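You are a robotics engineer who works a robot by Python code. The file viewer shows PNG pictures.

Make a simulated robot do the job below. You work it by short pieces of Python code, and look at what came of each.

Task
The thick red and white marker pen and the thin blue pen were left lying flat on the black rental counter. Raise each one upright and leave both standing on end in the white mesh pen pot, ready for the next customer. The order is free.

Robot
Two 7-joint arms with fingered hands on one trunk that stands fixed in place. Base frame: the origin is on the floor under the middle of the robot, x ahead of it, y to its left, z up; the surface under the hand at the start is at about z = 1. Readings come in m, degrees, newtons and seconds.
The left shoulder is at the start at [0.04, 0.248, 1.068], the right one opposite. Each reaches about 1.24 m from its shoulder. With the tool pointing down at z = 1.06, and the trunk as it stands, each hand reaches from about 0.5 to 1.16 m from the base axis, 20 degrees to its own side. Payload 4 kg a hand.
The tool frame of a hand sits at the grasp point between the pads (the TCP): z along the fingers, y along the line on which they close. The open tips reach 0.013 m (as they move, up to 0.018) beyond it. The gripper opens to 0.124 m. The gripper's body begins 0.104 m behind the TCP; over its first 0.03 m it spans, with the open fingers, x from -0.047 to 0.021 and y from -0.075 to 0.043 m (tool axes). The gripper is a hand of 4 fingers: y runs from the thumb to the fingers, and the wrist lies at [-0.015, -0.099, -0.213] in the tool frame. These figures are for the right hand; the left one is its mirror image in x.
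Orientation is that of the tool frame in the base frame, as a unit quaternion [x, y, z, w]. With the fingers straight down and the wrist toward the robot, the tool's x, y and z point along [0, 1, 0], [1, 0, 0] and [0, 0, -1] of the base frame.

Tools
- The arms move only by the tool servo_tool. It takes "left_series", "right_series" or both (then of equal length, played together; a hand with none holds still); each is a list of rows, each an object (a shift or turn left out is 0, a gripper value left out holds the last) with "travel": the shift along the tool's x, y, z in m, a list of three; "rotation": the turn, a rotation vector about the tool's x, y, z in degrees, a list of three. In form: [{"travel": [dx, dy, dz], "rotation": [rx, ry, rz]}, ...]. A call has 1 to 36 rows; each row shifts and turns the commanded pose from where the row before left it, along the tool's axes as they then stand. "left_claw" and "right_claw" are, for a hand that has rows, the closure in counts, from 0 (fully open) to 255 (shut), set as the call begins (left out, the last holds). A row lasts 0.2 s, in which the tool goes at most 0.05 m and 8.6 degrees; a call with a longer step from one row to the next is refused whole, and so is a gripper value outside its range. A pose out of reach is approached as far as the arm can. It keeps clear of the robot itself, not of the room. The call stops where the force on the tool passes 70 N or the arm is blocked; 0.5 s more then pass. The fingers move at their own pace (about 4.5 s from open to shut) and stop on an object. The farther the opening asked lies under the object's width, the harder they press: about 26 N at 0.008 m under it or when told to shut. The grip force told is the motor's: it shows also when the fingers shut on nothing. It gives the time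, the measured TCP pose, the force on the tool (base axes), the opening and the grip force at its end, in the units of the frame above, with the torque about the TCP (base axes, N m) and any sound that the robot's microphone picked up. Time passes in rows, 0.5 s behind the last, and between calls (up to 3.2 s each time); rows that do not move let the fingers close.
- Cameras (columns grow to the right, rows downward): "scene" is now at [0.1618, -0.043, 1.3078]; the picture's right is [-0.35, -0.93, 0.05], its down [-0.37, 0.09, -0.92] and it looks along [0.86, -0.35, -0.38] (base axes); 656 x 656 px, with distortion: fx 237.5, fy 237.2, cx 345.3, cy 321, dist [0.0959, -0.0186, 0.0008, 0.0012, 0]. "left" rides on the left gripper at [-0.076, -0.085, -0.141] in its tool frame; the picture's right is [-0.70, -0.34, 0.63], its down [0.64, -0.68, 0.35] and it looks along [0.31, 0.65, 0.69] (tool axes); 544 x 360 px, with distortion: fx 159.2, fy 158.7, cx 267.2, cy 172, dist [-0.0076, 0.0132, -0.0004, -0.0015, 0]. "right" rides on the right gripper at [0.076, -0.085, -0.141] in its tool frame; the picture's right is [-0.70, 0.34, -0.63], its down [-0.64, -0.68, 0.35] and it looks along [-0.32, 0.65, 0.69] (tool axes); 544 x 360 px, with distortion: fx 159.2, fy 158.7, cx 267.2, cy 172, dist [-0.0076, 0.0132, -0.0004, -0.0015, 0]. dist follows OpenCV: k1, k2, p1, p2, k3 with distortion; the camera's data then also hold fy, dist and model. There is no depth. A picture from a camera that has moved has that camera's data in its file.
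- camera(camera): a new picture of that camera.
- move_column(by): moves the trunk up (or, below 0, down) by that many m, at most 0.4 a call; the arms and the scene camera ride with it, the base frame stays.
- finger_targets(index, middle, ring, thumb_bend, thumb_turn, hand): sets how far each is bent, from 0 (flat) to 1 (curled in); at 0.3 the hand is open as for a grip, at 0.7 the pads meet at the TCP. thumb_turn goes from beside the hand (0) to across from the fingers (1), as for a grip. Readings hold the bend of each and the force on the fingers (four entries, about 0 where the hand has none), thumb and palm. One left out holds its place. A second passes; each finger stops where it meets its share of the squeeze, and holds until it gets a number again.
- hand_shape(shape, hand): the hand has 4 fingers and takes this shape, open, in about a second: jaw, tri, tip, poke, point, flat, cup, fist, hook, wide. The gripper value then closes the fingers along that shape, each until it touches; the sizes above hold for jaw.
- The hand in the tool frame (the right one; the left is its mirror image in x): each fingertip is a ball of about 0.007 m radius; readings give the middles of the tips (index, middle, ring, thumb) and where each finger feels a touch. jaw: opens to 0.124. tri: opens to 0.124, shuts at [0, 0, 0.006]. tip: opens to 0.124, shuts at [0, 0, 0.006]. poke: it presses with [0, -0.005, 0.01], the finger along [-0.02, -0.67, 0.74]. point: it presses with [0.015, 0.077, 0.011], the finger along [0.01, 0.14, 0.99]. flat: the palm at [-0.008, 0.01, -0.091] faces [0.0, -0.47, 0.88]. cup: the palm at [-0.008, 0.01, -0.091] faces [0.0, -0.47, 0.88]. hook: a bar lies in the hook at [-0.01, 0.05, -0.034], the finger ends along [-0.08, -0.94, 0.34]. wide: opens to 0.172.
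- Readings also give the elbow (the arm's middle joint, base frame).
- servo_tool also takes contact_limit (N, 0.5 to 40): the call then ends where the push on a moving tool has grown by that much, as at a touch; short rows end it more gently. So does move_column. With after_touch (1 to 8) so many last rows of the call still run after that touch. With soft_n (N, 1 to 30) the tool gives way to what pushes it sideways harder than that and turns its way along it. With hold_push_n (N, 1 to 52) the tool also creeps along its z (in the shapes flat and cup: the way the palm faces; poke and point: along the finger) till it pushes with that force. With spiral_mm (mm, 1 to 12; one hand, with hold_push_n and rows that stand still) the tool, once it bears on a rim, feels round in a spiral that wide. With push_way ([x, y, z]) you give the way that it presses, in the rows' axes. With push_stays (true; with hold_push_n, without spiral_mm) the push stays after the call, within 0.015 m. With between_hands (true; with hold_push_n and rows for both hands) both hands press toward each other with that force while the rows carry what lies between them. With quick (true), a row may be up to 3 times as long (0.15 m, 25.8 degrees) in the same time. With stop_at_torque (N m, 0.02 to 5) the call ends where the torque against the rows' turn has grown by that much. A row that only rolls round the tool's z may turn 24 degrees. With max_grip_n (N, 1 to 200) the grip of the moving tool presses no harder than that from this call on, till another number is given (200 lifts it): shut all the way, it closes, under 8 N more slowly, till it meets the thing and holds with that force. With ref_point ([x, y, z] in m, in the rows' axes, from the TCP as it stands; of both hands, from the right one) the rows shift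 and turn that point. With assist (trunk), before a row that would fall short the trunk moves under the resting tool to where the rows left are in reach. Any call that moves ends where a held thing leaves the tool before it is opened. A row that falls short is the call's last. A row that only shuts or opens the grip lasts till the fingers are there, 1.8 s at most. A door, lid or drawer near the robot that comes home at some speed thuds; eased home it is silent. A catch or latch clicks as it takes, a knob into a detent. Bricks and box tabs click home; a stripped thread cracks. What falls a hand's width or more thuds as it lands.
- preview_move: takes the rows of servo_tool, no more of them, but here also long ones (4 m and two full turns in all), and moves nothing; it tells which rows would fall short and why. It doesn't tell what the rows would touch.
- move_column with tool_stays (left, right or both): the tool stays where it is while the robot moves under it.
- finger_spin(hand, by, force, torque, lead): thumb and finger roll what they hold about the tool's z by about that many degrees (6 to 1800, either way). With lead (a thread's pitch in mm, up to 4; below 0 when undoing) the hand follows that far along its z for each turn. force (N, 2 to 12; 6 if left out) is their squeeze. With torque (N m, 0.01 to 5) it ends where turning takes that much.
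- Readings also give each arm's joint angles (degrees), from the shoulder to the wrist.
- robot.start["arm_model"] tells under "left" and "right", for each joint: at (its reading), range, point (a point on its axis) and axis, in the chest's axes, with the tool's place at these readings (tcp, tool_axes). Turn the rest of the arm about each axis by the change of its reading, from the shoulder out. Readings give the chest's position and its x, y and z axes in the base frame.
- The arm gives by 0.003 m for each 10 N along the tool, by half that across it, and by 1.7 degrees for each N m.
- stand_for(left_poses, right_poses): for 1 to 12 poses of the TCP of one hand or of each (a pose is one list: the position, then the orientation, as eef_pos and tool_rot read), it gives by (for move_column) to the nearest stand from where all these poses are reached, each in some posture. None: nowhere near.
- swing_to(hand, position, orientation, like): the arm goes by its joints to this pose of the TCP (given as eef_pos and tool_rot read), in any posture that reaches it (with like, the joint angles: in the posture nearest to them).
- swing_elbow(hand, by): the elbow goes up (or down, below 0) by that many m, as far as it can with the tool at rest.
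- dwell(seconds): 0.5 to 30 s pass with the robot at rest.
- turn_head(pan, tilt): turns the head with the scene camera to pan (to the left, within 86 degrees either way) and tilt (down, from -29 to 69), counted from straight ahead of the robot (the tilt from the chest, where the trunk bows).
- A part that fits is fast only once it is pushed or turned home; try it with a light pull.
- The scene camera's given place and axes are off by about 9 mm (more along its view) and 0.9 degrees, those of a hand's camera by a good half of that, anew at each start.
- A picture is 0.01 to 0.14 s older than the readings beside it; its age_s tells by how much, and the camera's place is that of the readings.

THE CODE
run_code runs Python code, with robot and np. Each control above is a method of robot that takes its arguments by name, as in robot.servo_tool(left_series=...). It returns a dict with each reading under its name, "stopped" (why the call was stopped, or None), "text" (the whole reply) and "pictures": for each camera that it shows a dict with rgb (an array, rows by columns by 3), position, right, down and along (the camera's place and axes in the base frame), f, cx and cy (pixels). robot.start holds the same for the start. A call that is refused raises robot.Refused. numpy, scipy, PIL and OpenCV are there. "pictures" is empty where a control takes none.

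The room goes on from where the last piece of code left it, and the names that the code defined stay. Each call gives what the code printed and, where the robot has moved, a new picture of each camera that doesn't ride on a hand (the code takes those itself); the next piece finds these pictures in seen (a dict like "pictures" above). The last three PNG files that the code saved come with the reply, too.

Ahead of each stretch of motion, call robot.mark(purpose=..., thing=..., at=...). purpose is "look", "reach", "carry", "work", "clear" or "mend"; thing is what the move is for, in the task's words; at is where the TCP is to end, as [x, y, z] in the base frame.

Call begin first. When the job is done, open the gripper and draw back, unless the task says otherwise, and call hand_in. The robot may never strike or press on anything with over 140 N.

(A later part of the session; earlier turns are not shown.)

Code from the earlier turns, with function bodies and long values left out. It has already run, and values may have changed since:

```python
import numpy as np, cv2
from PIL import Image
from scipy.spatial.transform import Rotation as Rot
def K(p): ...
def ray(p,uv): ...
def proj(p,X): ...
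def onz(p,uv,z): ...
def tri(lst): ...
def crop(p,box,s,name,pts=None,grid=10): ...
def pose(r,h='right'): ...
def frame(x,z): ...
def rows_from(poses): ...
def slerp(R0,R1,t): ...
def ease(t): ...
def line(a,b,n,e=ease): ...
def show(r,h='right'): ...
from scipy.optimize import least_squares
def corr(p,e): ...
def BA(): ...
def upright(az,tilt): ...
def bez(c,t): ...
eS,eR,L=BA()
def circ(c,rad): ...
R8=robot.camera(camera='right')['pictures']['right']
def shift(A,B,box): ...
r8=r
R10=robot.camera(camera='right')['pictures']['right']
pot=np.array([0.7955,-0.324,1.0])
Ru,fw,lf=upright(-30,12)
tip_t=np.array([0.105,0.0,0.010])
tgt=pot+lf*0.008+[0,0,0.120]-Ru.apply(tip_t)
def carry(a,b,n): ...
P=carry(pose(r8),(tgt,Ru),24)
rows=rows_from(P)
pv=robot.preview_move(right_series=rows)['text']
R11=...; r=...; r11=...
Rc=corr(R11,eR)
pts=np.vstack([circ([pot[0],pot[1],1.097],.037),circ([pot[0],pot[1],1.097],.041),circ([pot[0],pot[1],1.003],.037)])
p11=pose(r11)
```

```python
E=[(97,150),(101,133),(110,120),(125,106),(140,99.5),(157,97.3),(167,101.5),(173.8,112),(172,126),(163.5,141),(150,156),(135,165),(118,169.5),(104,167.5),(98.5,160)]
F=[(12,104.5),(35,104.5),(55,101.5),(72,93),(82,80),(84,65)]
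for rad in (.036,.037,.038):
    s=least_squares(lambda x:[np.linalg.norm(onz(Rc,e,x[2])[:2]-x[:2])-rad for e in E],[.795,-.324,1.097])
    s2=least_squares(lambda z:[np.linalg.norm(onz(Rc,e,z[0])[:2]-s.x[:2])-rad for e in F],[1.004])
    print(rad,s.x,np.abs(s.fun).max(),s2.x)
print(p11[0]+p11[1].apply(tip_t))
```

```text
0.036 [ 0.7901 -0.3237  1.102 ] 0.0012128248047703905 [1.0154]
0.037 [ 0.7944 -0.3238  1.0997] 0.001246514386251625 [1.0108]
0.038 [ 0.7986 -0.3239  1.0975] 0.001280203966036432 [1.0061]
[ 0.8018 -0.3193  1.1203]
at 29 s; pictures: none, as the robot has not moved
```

```python
a=pose(r11); b=(np.array([*(a[0]+fw*0.002)[:2],1.119]),a[1])
r=robot.servo_tool(right_series=rows_from(line(a,b,10))); show(r); r12=r
R12=robot.camera(camera='right')['pictures']['right']
Image.fromarray(R12['rgb']).resize((1088,720),Image.LANCZOS).save('r0.png')
if r['stopped'] is None and np.linalg.norm(r['right_force'])<2.5:
    robot.mark(purpose='clear',thing='thin blue pen',at=[float(v) for v in b[0]])
    r=robot.servo_tool(right_series=[{'travel':[0,0,0]}],right_claw=192); show(r); r13=r
    R13=robot.camera(camera='right')['pictures']['right']
    Image.fromarray(R13['rgb']).resize((1088,720),Image.LANCZOS).save('r.png')
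crop(robot.camera(camera='scene')['pictures']['scene'],(320,260,420,350),10,'s.png')
```

```text
stopped None t 31.3
  eef_pos [0.8112, -0.3262, 1.1189]
  tool_rot [0.199, 0.752, -0.161, 0.608]
  force [0.0, -0.2, 0.1]
  ft_torque [0.04, 0.03, 0.0]
  opening 0.0074
  grip_force 7.3
  bend [0.7, 0.69, 1.0, 0.67, 1.0]
  finger forces [3.1, 3.4, 0.0, 0.1, 6.3, 0.0]
  fingertips [[0.0076, 0.0083, 0.004], [-0.0087, 0.0099, 0.005], [-0.0239, -0.0058, -0.0805], [-0.0017, -0.0103, 0.0072]]
  joint angles [-29.1, 127.0, 40.4, 121.6, 18.7, -43.4, 22.4]
  elbow [0.2627, -0.6486, 1.3129]
right_shape: tri
right_touch: [[0.0073, 0.0039, 0.0052], [-0.0095, 0.0044, 0.0074], -, [-0.0004, -0.0055, 0.0071]]
right joints allow a turn about the tool's z of: [110.0, -160.0]
trunk travel left (down, up): [-0.231, 0.247]
chest position: [0.0078, -0.0035, 1.0719]
stopped None t 33.0
  eef_pos [0.8117, -0.326, 1.1187]
  tool_rot [0.199, 0.752, -0.161, 0.608]
  force [-0.1, 0.4, -0.5]
  ft_torque [-0.03, 0.01, 0.02]
  opening 0.0311
  grip_force 0.1
  bend [0.6, 0.6, 0.95, 0.6, 1.0]
  finger forces [0.0, 0.0, 0.0, 0.0, 0.1, 0.0]
  fingertips [[0.0091, 0.0224, 0.0051], [-0.0091, 0.0223, 0.0048], [-0.0236, -0.01, -0.0675], [-0.0009, -0.0232, 0.0067]]
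  joint angles [-29.2, 127.1, 40.4, 121.5, 18.7, -43.3, 22.4]
  elbow [0.2627, -0.6486, 1.3129]
right_mean force: [-0.09, 0.15, 0.03]
right_shape: tri
right joints allow a turn about the tool's z of: [110.0, -160.0]
trunk travel left (down, up): [-0.231, 0.247]
chest position: [0.0077, -0.0035, 1.0719]
at 33 s; pictures: scene, r0.png, r.png, s.png
```

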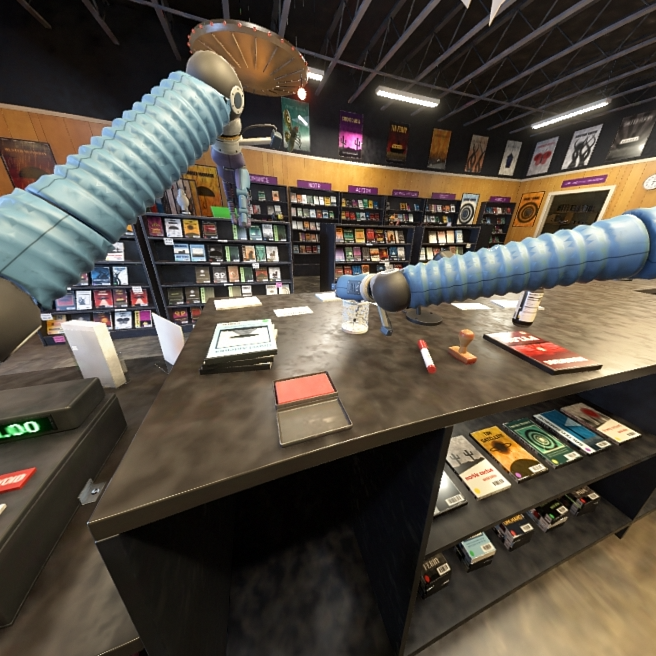

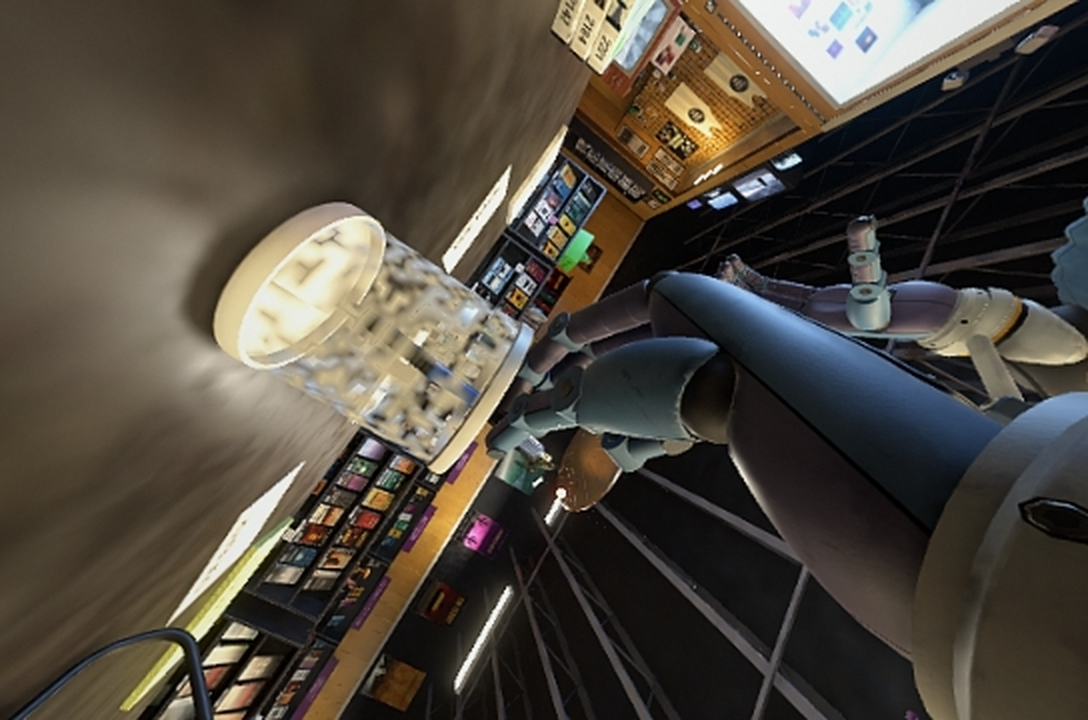

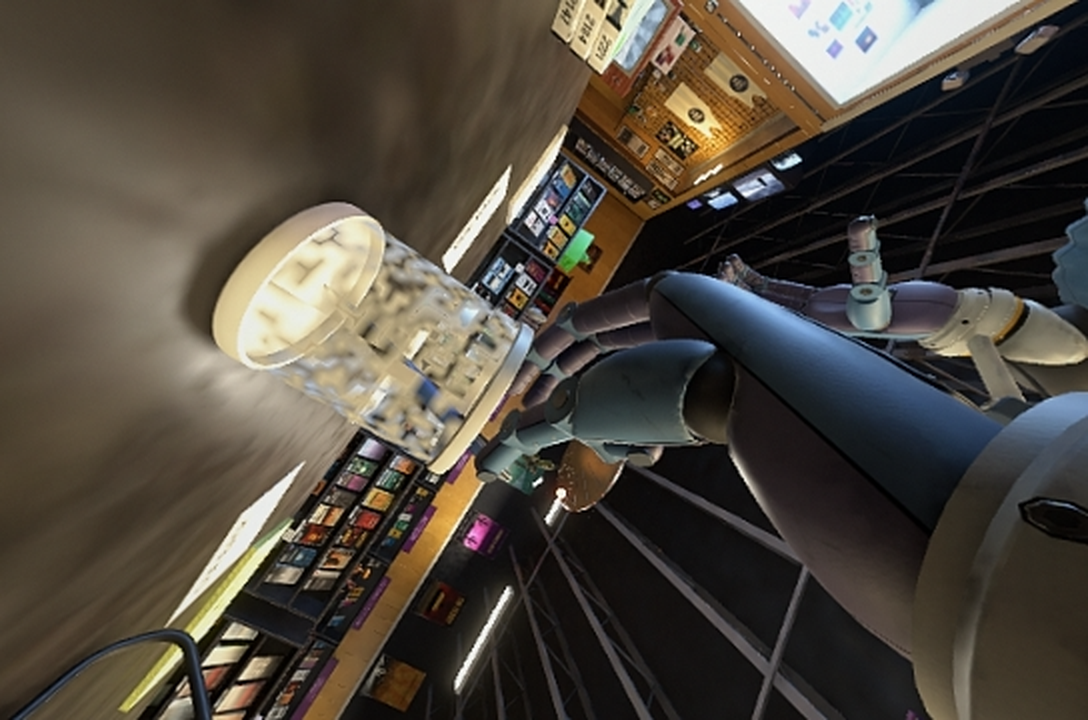

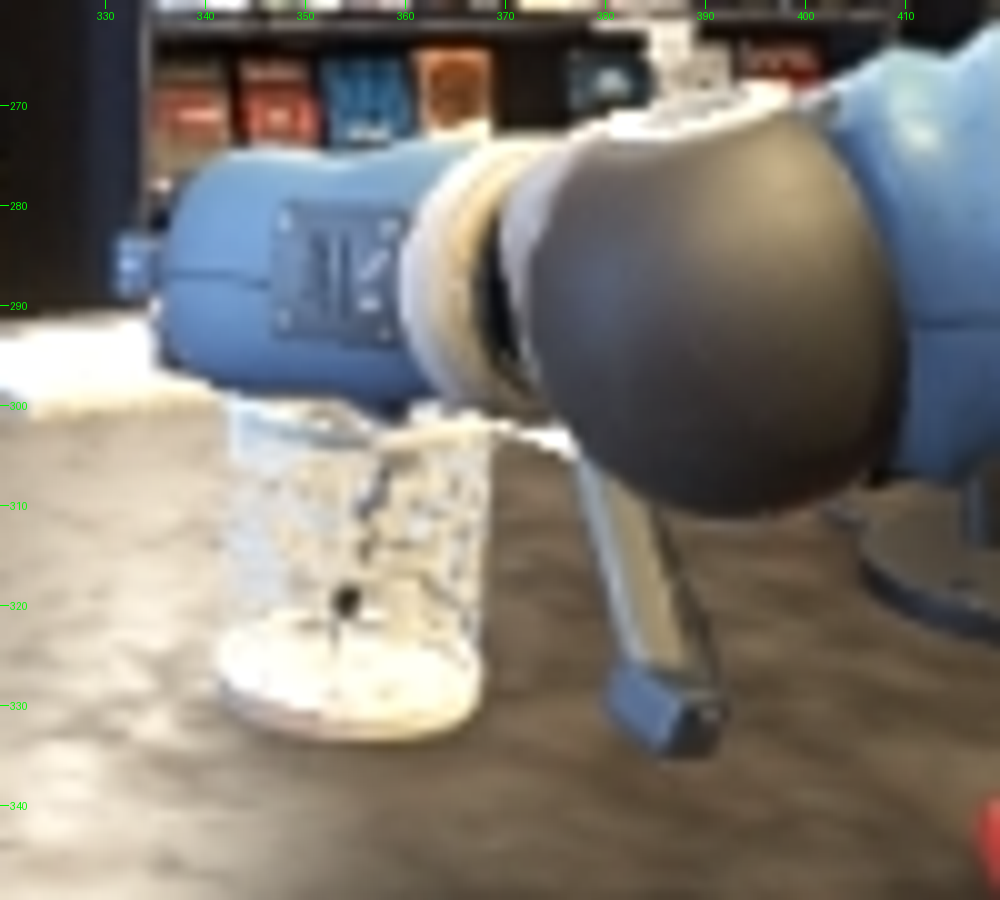

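```python
butt=np.array([0.5273,-0.3957,1.009]);cap=np.array([0.6465,-0.4562,1.009]);um=(butt-cap)/np.linalg.norm(butt-cap)
R0m=frame(um,[0,0,-1]); nm=R0m.apply([0,1,0])
Rm=R0m*Rot.from_rotvec([9,0,0],degrees=True)
gm=butt-um*0.107+nm*0.001
a=pose(r13); b=(np.array([gm[0],gm[1],1.045]),Rm)
n=24
c=[a[0],a[0]-fw*0.04+[0,0,0.04],np.array([0.68,-0.34,1.19]),np.array([gm[0],gm[1],1.14]),b[0]]
P=[(bez(c,ease(i/n)),slerp(a[1],b[1],ease((i/n-.1)/.78))) for i in range(n+1)]
for p,R in P[::2]: print(p,np.linalg.norm(p[:2]-pot[:2]).round(3),p+R.apply([-.015,-.099,-.213]),p+R.apply([.09,-.085,-.141]))
rows=rows_from(P)
print(max(np.linalg.norm(x['travel']) for x in rows),max(np.linalg.norm(x['rotation']) for x in rows))
pv=robot.preview_move(right_series=rows)['text'];print(pv)
if pv.startswith('every row'):
    robot.mark(purpose='reach',thing='thick red and white marker pen',at=[float(gm[0]),float(gm[1]),1.015])
    r=robot.servo_tool(right_series=rows,right_claw=178); show(r); r14=r
    R14=robot.camera(camera='right')['pictures']['right']; S14=robot.camera(camera='scene')['pictures']['scene']
    p14=pose(r); ft14=p14[0]+p14[1].apply(r['right_fingertips'])
    crop(R14,(140,120,320,260),7,'r.png',pts=proj(corr(R14,eR),np.vstack([ft14,butt,cap,butt-um*.086])))
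    crop(S14,(330,270,480,385),8,'s.png',pts=proj(corr(S14,eS),np.vstack([ft14,butt,cap])))
    print(gm, R14['position']-p14[1].apply([.076,-.085,-.141]), R10['position']-pose(r8)[1].apply([.076,-.085,-.141])-pose(r8)[0])
```

```text
[ 0.8117 -0.326   1.1187] 0.016 [ 0.5845 -0.3105  1.178 ] [ 0.6334 -0.3223  1.0602]
[ 0.8088 -0.3246  1.1218] 0.013 [ 0.5816 -0.3091  1.1811] [ 0.6306 -0.3209  1.0634]
[ 0.7995 -0.3219  1.1302] 0.005 [ 0.5739 -0.3068  1.1955] [ 0.6198 -0.3174  1.0764]
[ 0.7824 -0.3215  1.1414] 0.013 [ 0.5642 -0.3084  1.2285] [ 0.5984 -0.3143  1.1052]
[ 0.7574 -0.3273  1.1521] 0.038 [ 0.5546 -0.3189  1.2713] [ 0.5702 -0.3172  1.1441]
[ 0.7267 -0.3412  1.1582] 0.071 [ 0.5491 -0.3415  1.3126] [ 0.5414 -0.3301  1.1853]
[ 0.6947 -0.3629  1.1562] 0.108 [ 0.5511 -0.3757  1.3422] [ 0.5186 -0.3536  1.2203]
[ 0.6662 -0.3886  1.1442] 0.145 [ 0.5614 -0.4165  1.3531] [ 0.5062 -0.3842  1.2421]
[ 0.6445 -0.4128  1.1233] 0.175 [ 0.5775 -0.4558  1.3448] [ 0.5042 -0.4153  1.2479]
[ 0.6312 -0.4306  1.0973] 0.196 [ 0.5946 -0.4862  1.3231] [ 0.5092 -0.4399  1.2396]
[ 0.625  -0.4401  1.0716] 0.206 [ 0.6063 -0.5032  1.2976] [ 0.5148 -0.4538  1.2228]
[ 0.6233 -0.443   1.0524] 0.209 [ 0.6075 -0.5073  1.2782] [ 0.515  -0.4575  1.2049]
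[ 0.6232 -0.4432  1.045 ] 0.21 [ 0.6074 -0.5075  1.2709] [ 0.5149 -0.4577  1.1976]
0.020174924562485548 6.253230574539362
every row is in reach
right fingertips at the last pose, as now bent (base frame): [[0.625, -0.419, 1.037], [0.641, -0.427, 1.037], [0.645, -0.452, 1.113], [0.613, -0.463, 1.042]]
stopped None t 38.1
  eef_pos [0.6229, -0.4429, 1.0458]
  tool_rot [0.234, 0.969, -0.077, -0.019]
  force [-0.3, 1.1, -0.5]
  ft_torque [-0.03, 0.01, 0.04]
  opening 0.0384
  grip_force 0.1
  bend [0.58, 0.58, 0.95, 0.57, 1.0]
  finger forces [0.0, 0.1, 0.1, 0.0, 0.0, 0.0]
  fingertips [[0.0087, 0.0265, 0.0049], [-0.0089, 0.026, 0.0055], [-0.0236, -0.01, -0.0675], [-0.0004, -0.0275, 0.0073]]
  joint angles [-13.1, 117.2, 28.5, 107.9, 131.8, -63.7, -38.5]
  elbow [0.1628, -0.7016, 1.292]
right_shape: tri
right joints allow a turn about the tool's z of: [200.0, -140.0]
trunk travel left (down, up): [-0.231, 0.247]
chest position: [0.007, -0.0039, 1.0725]
[ 0.6232 -0.4432  1.009 ] [ 0.6226 -0.441   1.0456] [ 0.     -0.0008  0.0002]
at 38 s; pictures: scene, r.png, s.png
```

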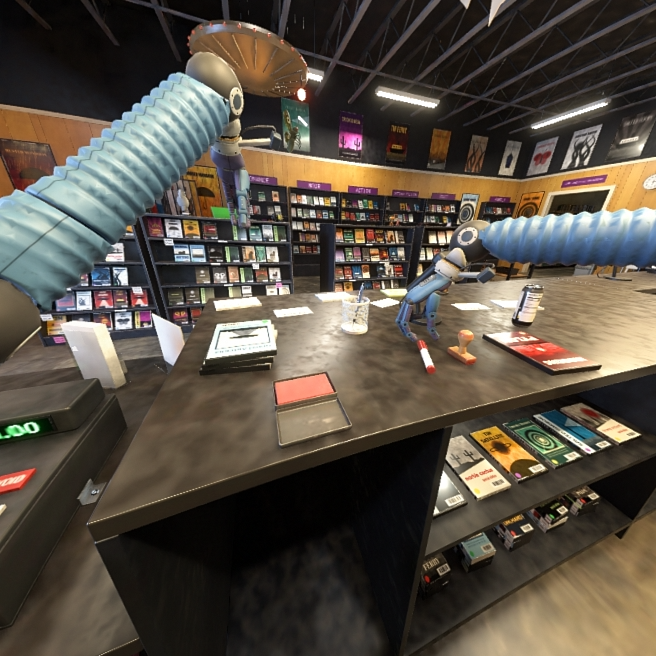

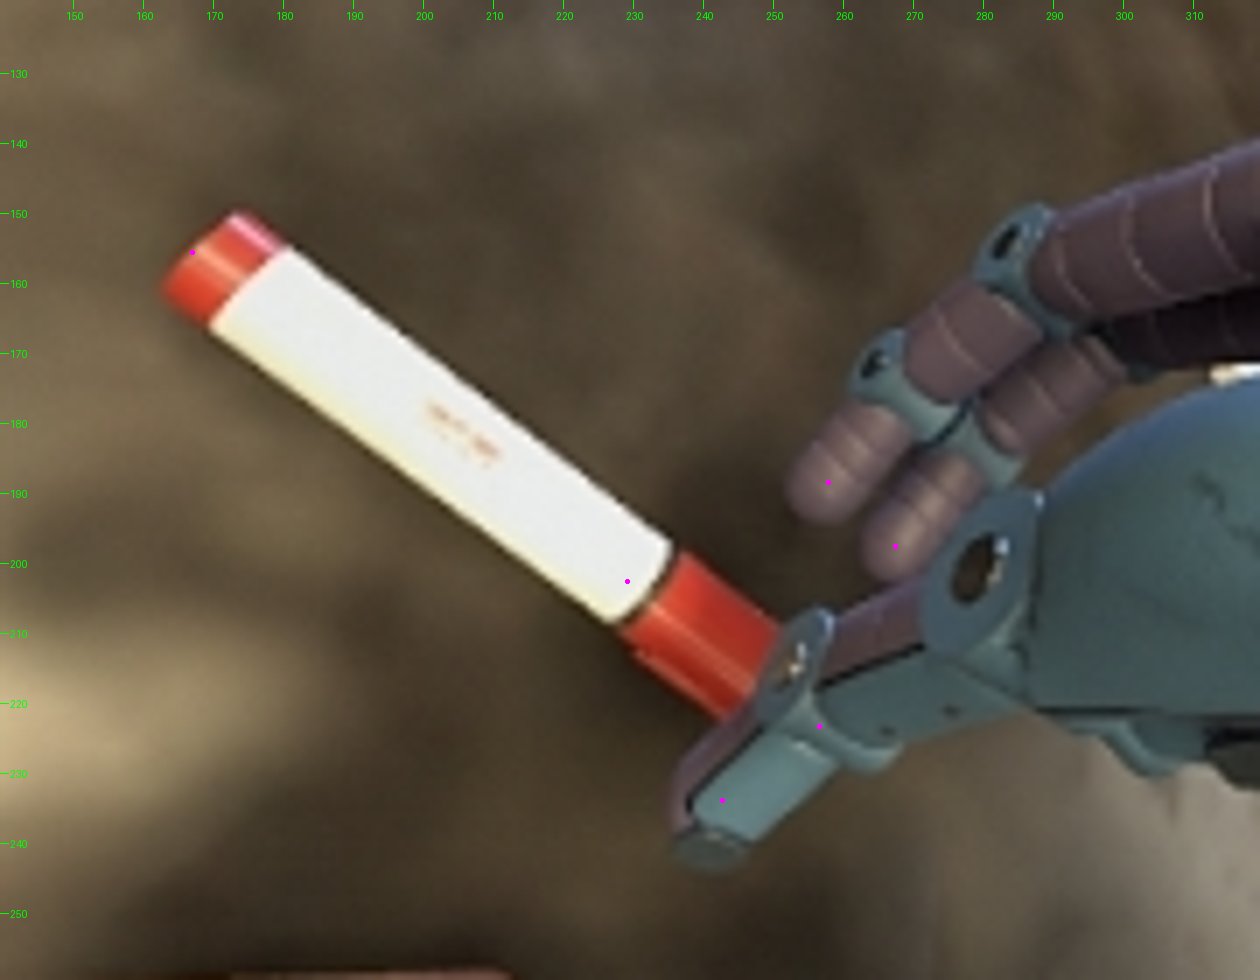

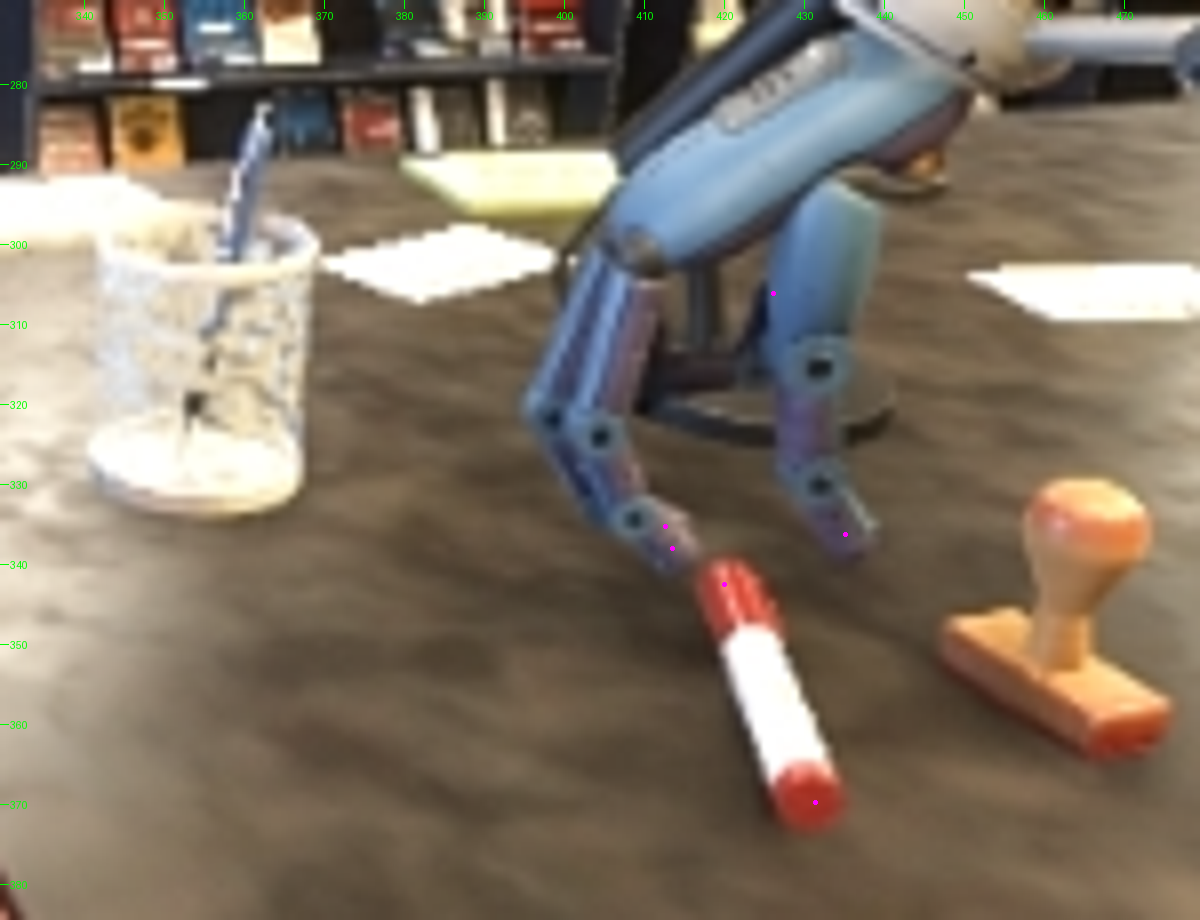

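```python
Rn=robot.camera(camera='right')['pictures']['right']
now=Rn['position']-p14[1].apply([.076,-.085,-.141])+[0,.0008,-.0002]; print(now)
a=((now+p14[0])/2,p14[1]); g2=gm-um*0.0015
b=(np.array([g2[0],g2[1],1.0185]),a[1])
r=robot.servo_tool(right_series=rows_from(line(a,b,5))); show(r)
dz=1.0138-r['right_eef_pos'][2]
P=[(b[0]+[0,0,dz*t],a[1]) for t in (0,.3,.6,.85,1,1,1)]
r=robot.servo_tool(right_series=rows_from(P),right_claw=255,max_grip_n=12); show(r); r15=r
R15=robot.camera(camera='right')['pictures']['right']
crop(R15,(140,120,320,260),6,'r.png')
crop(robot.camera(camera='scene')['pictures']['scene'],(385,305,455,380),14,'s.png')
```

```text
[ 0.6226 -0.4402  1.0454]
stopped None t 39.4
  eef_pos [0.6266, -0.4425, 1.0166]
  tool_rot [0.234, 0.969, -0.077, -0.019]
  force [0.9, 0.7, 0.2]
  ft_torque [0.01, -0.04, 0.02]
  opening 0.0384
  grip_force 0.0
  bend [0.58, 0.58, 0.95, 0.57, 1.0]
  finger forces [0.0, 0.0, 0.0, 0.1, 0.0, 0.0]
  fingertips [[0.0087, 0.0265, 0.0049], [-0.0089, 0.026, 0.0055], [-0.0236, -0.01, -0.0675], [-0.0004, -0.0275, 0.0073]]
  joint angles [-14.3, 117.0, 27.0, 108.6, 131.0, -61.2, -39.3]
  elbow [0.1681, -0.703, 1.2879]
right_shape: tri
right joints allow a turn about the tool's z of: [200.0, -140.0]
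trunk travel left (down, up): [-0.231, 0.247]
chest position: [0.0072, -0.0038, 1.0722]
stopped None t 41.8
  eef_pos [0.6266, -0.4426, 1.0168]
  tool_rot [0.234, 0.969, -0.078, -0.018]
  force [-0.4, -0.4, 3.9]
  ft_torque [0.01, 0.01, 0.0]
  opening 0.0151
  grip_force 5.0
  bend [0.68, 0.67, 1.0, 0.64, 1.0]
  finger forces [2.5, 2.0, 0.0, 0.0, 4.8, 0.0]
  fingertips [[0.0083, 0.0112, 0.0047], [-0.0083, 0.0117, 0.0042], [-0.0243, -0.0082, -0.075], [-0.0008, -0.0182, 0.0079]]
  joint angles [-14.3, 117.0, 27.0, 108.6, 130.9, -61.2, -39.3]
  elbow [0.1681, -0.703, 1.2879]
right_mean force: [-0.17, -0.58, 3.7]
right_shape: tri
right_touch: [[0.0085, 0.0061, 0.006], [-0.0093, 0.0073, 0.0051], -, [-0.0002, -0.0124, 0.0084]]
right joints allow a turn about the tool's z of: [200.0, -140.0]
trunk travel left (down, up): [-0.231, 0.247]
chest position: [0.0069, -0.0037, 1.0723]
at 42 s; pictures: scene, r.png, s.png
```

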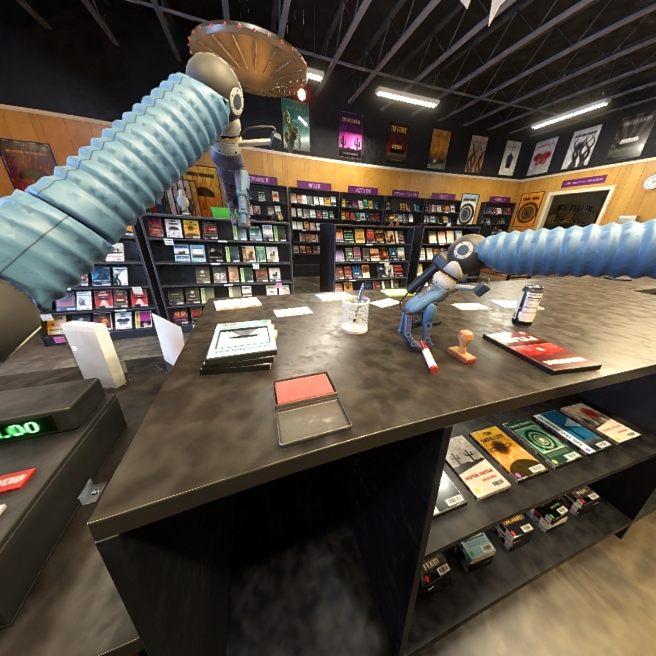

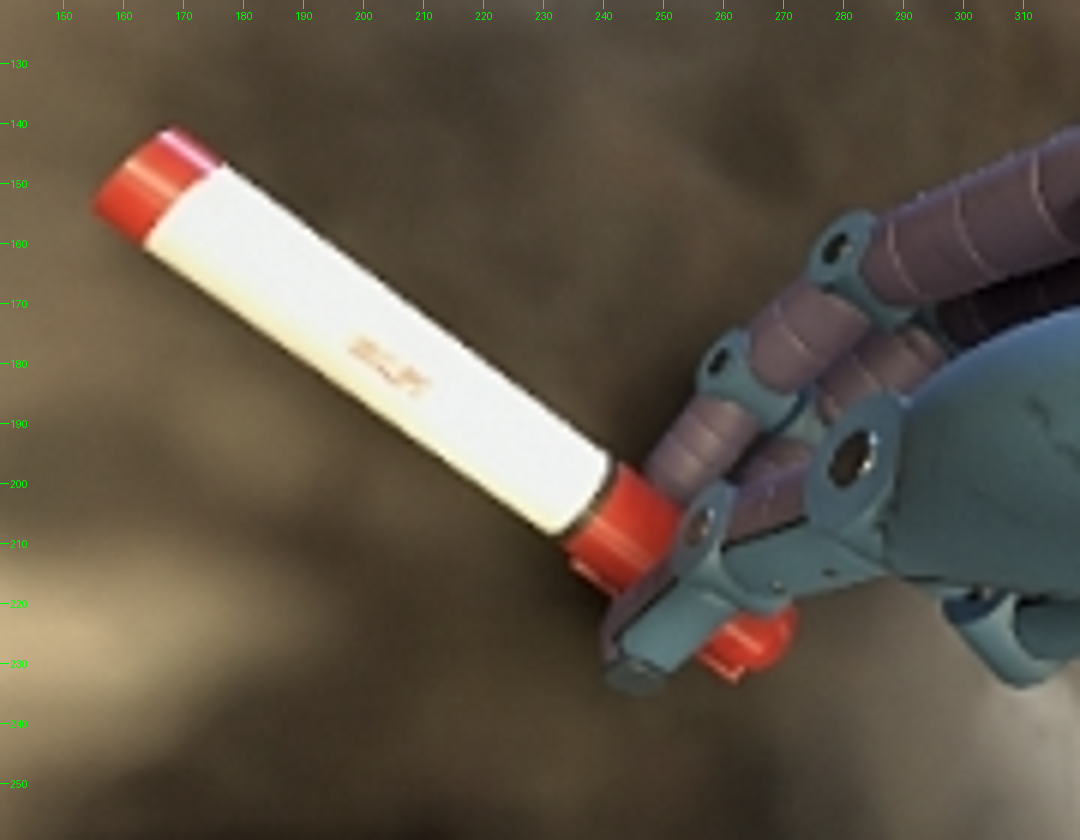

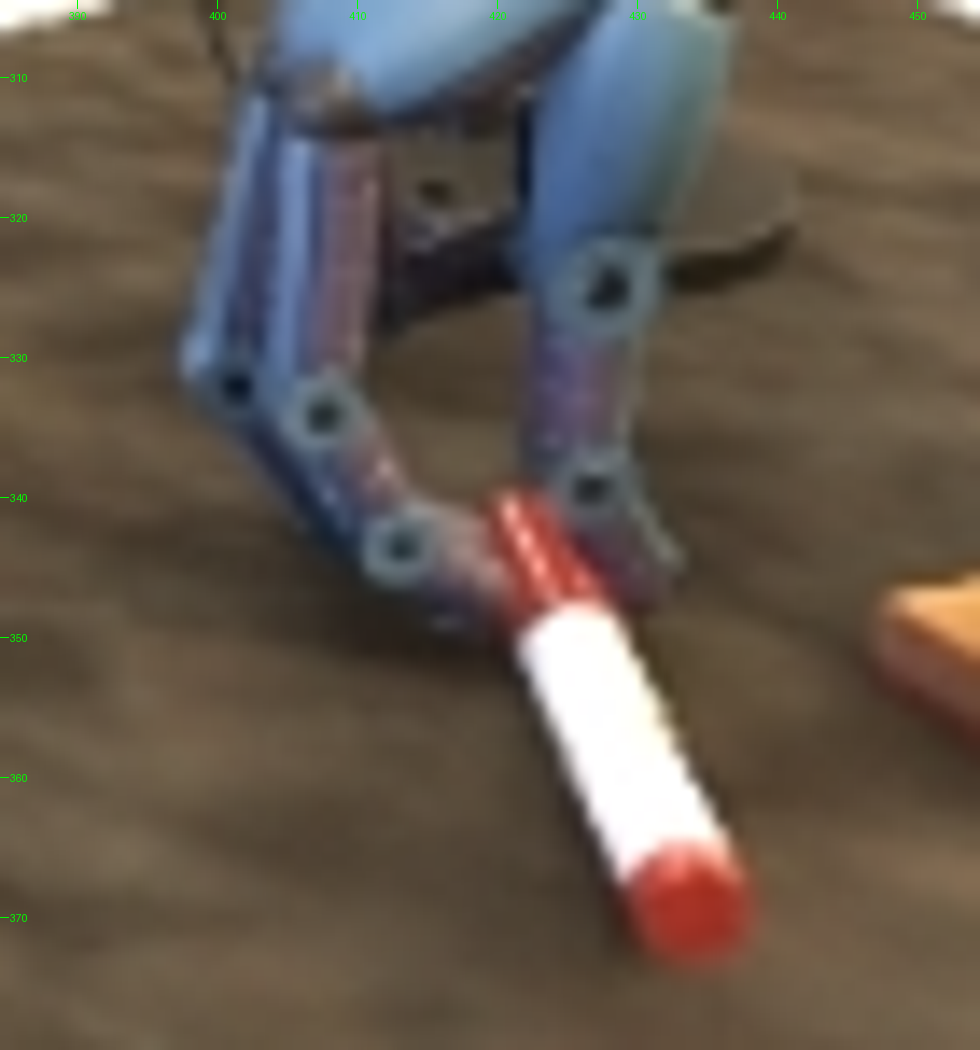

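```python
a=pose(r15)
P=[(a[0]+[0,0,-z],a[1]) for z in (0,.0015,.003,.004)]
r=robot.servo_tool(right_series=rows_from(P)); show(r); r16=r
R16=robot.camera(camera='right')['pictures']['right']
crop(R16,(140,120,320,260),6,'r.png')
```

```text
stopped None t 42.9
  eef_pos [0.6259, -0.4433, 1.0158]
  tool_rot [0.234, 0.969, -0.08, -0.018]
  force [-1.2, -3.3, 9.2]
  ft_torque [-0.11, 0.03, -0.01]
  opening 0.0162
  grip_force 9.3
  bend [0.68, 0.68, 0.99, 0.63, 1.0]
  finger forces [1.9, 2.0, 0.1, 0.1, 10.1, 0.1]
  fingertips [[0.0083, 0.0112, 0.0047], [-0.0099, 0.0112, 0.0037], [-0.024, -0.0092, -0.0736], [-0.0005, -0.0187, 0.0071]]
  joint angles [-14.5, 117.1, 27.0, 108.6, 130.8, -60.9, -39.3]
  elbow [0.1685, -0.7068, 1.2886]
right_shape: tri
right_touch: [[0.0082, 0.0048, 0.0044], [-0.0091, 0.0057, 0.0052], -, [-0.0002, -0.0131, 0.008]]
right joints allow a turn about the tool's z of: [200.0, -140.0]
trunk travel left (down, up): [-0.231, 0.247]
chest position: [0.0056, -0.0043, 1.0724]
at 43 s; pictures: scene, r.png
```

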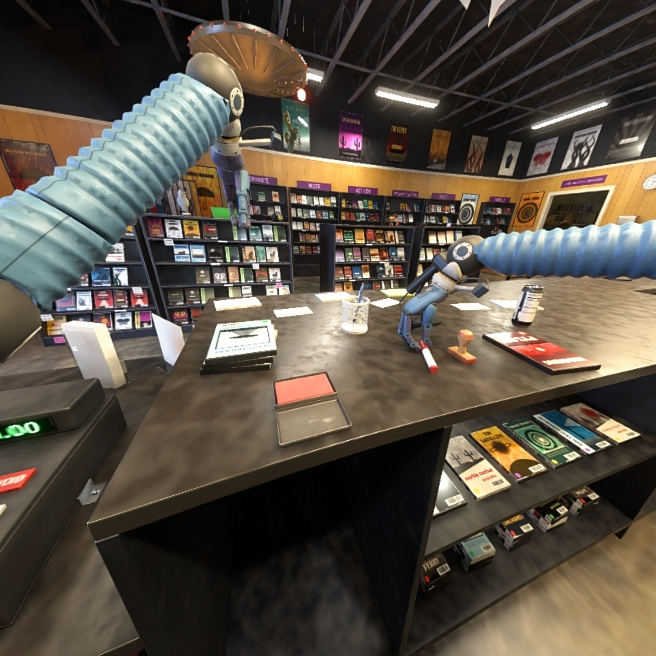

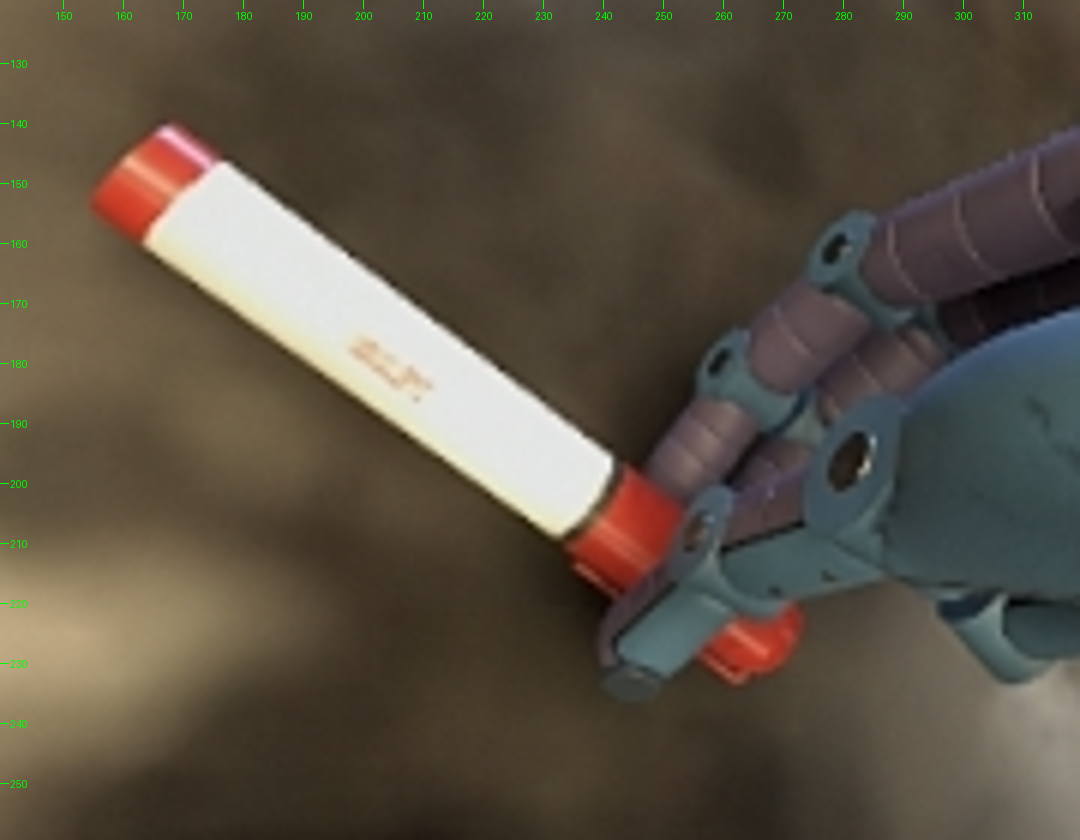

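```python
a=pose(r16)
robot.mark(purpose='carry',thing='thick red and white marker pen',at=[0.79,-0.32,1.118])
P=[(a[0]+[0,0,z],a[1]) for z in (0,.002,.004,.006,.009,.014,.020,.025)]
r=robot.servo_tool(right_series=rows_from(P)); show(r); r17=r
R17=robot.camera(camera='right')['pictures']['right'];S17=robot.camera(camera='scene')['pictures']['scene']
crop(R17,(140,120,320,260),6,'r.png')
crop(S17,(385,305,455,380),14,'s.png')
```

```text
stopped None t 44.7
  eef_pos [0.6261, -0.4447, 1.0372]
  tool_rot [0.235, 0.969, -0.078, -0.018]
  force [0.0, -0.2, 0.2]
  ft_torque [-0.01, -0.01, 0.02]
  opening 0.0151
  grip_force 11.7
  bend [0.67, 0.67, 1.0, 0.63, 1.0]
  finger forces [4.8, 4.8, 0.0, 0.1, 9.1, 0.1]
  fingertips [[0.0088, 0.0112, 0.0052], [-0.0083, 0.0123, 0.0056], [-0.0238, -0.0066, -0.0788], [0.0, -0.0162, 0.0064]]
  joint angles [-13.5, 117.3, 27.9, 107.6, 131.9, -63.0, -39.3]
  elbow [0.162, -0.7035, 1.2926]
right_shape: tri
right_touch: [[0.0087, 0.0076, 0.0065], [-0.0082, 0.0072, 0.0055], -, [-0.0002, -0.0098, 0.0075]]
right joints allow a turn about the tool's z of: [200.0, -140.0]
trunk travel left (down, up): [-0.231, 0.247]
chest position: [0.0068, -0.0037, 1.0728]
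at 45 s; pictures: scene, r.png, s.png
```

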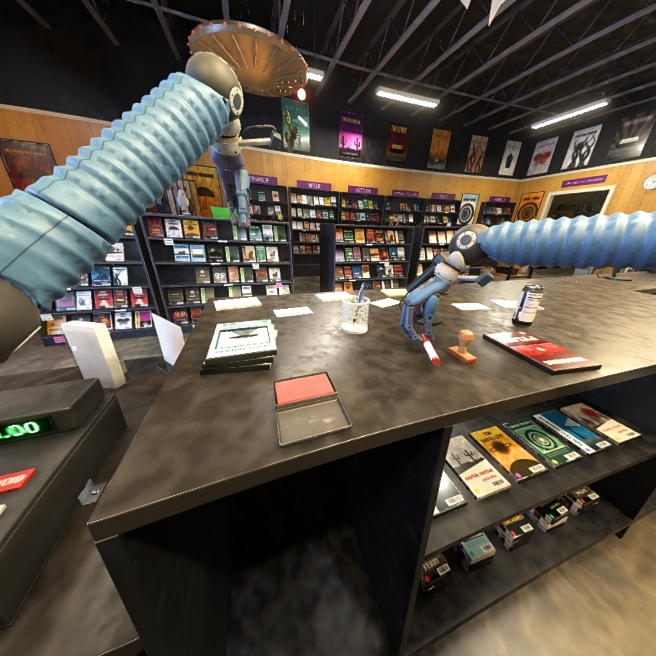

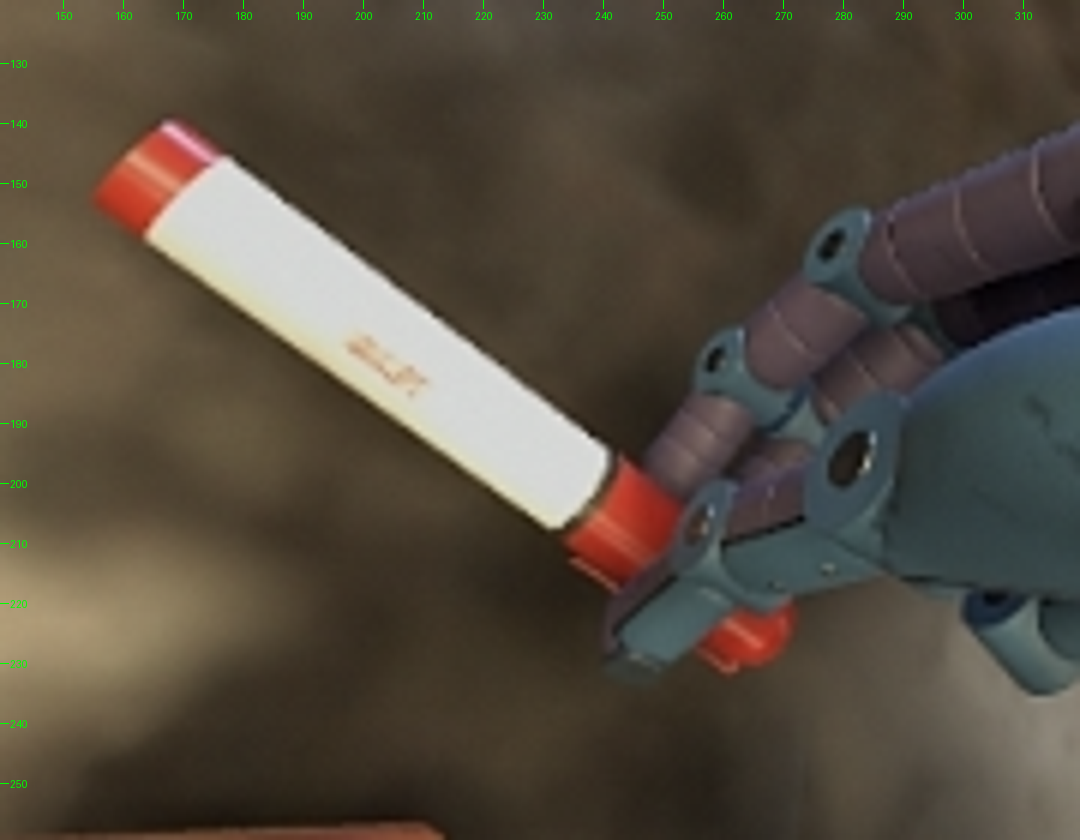

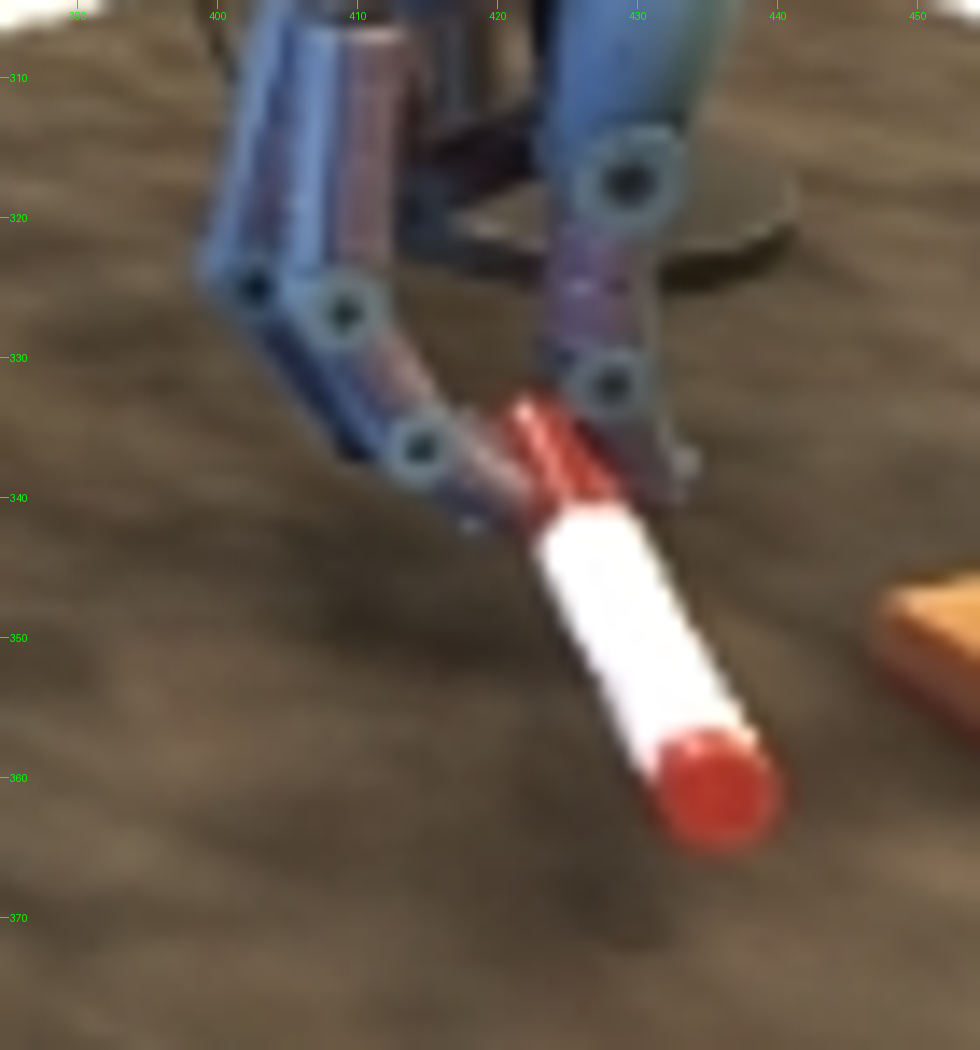

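```python
p17=pose(r17)
X,e=tri([(corr(R17,eR),(162,146)),(corr(S17,eS),(435.6,361.3))]); butt_t=p17[1].inv().apply(X-p17[0]); print(X,e,butt_t)
pot=np.array([0.7965,-0.324,1.0])
pt,e=tri([(corr(R13,eR),(161.8,142.3)),(corr(S14,eS),(353,326.3))]); print(pt,e)
o,d=ray(corr(S14,eS),(362.4,282.3)); 
bq=d@(o-pt); disc=bq**2-((o-pt)@(o-pt)-.142**2); ptop=o+d*(-bq+np.sqrt(disc)); print(ptop)
for q in (pt,ptop): print('fw,lf',(q-pot)@fw,(q-pot)@lf)
crop(R13,(100,90,290,260),7,'r.png',pts=proj(corr(R13,eR),np.linspace(pt,ptop,8)))
```

```text
[ 0.5253 -0.4012  1.0301] [0.0006958082249842166, 0.0006958082249842495] [ 0.1095 -0.0063  0.0081]
[ 0.7981 -0.3213  1.0078] [0.0010542084141066596, 0.0010542084141070835]
[ 0.8433 -0.3639  1.1355]
fw,lf 3.437020943553627e-05 0.00312296234839137
fw,lf 0.06047400408024506 -0.011133949066388966
at 45 s; pictures: r.png
```

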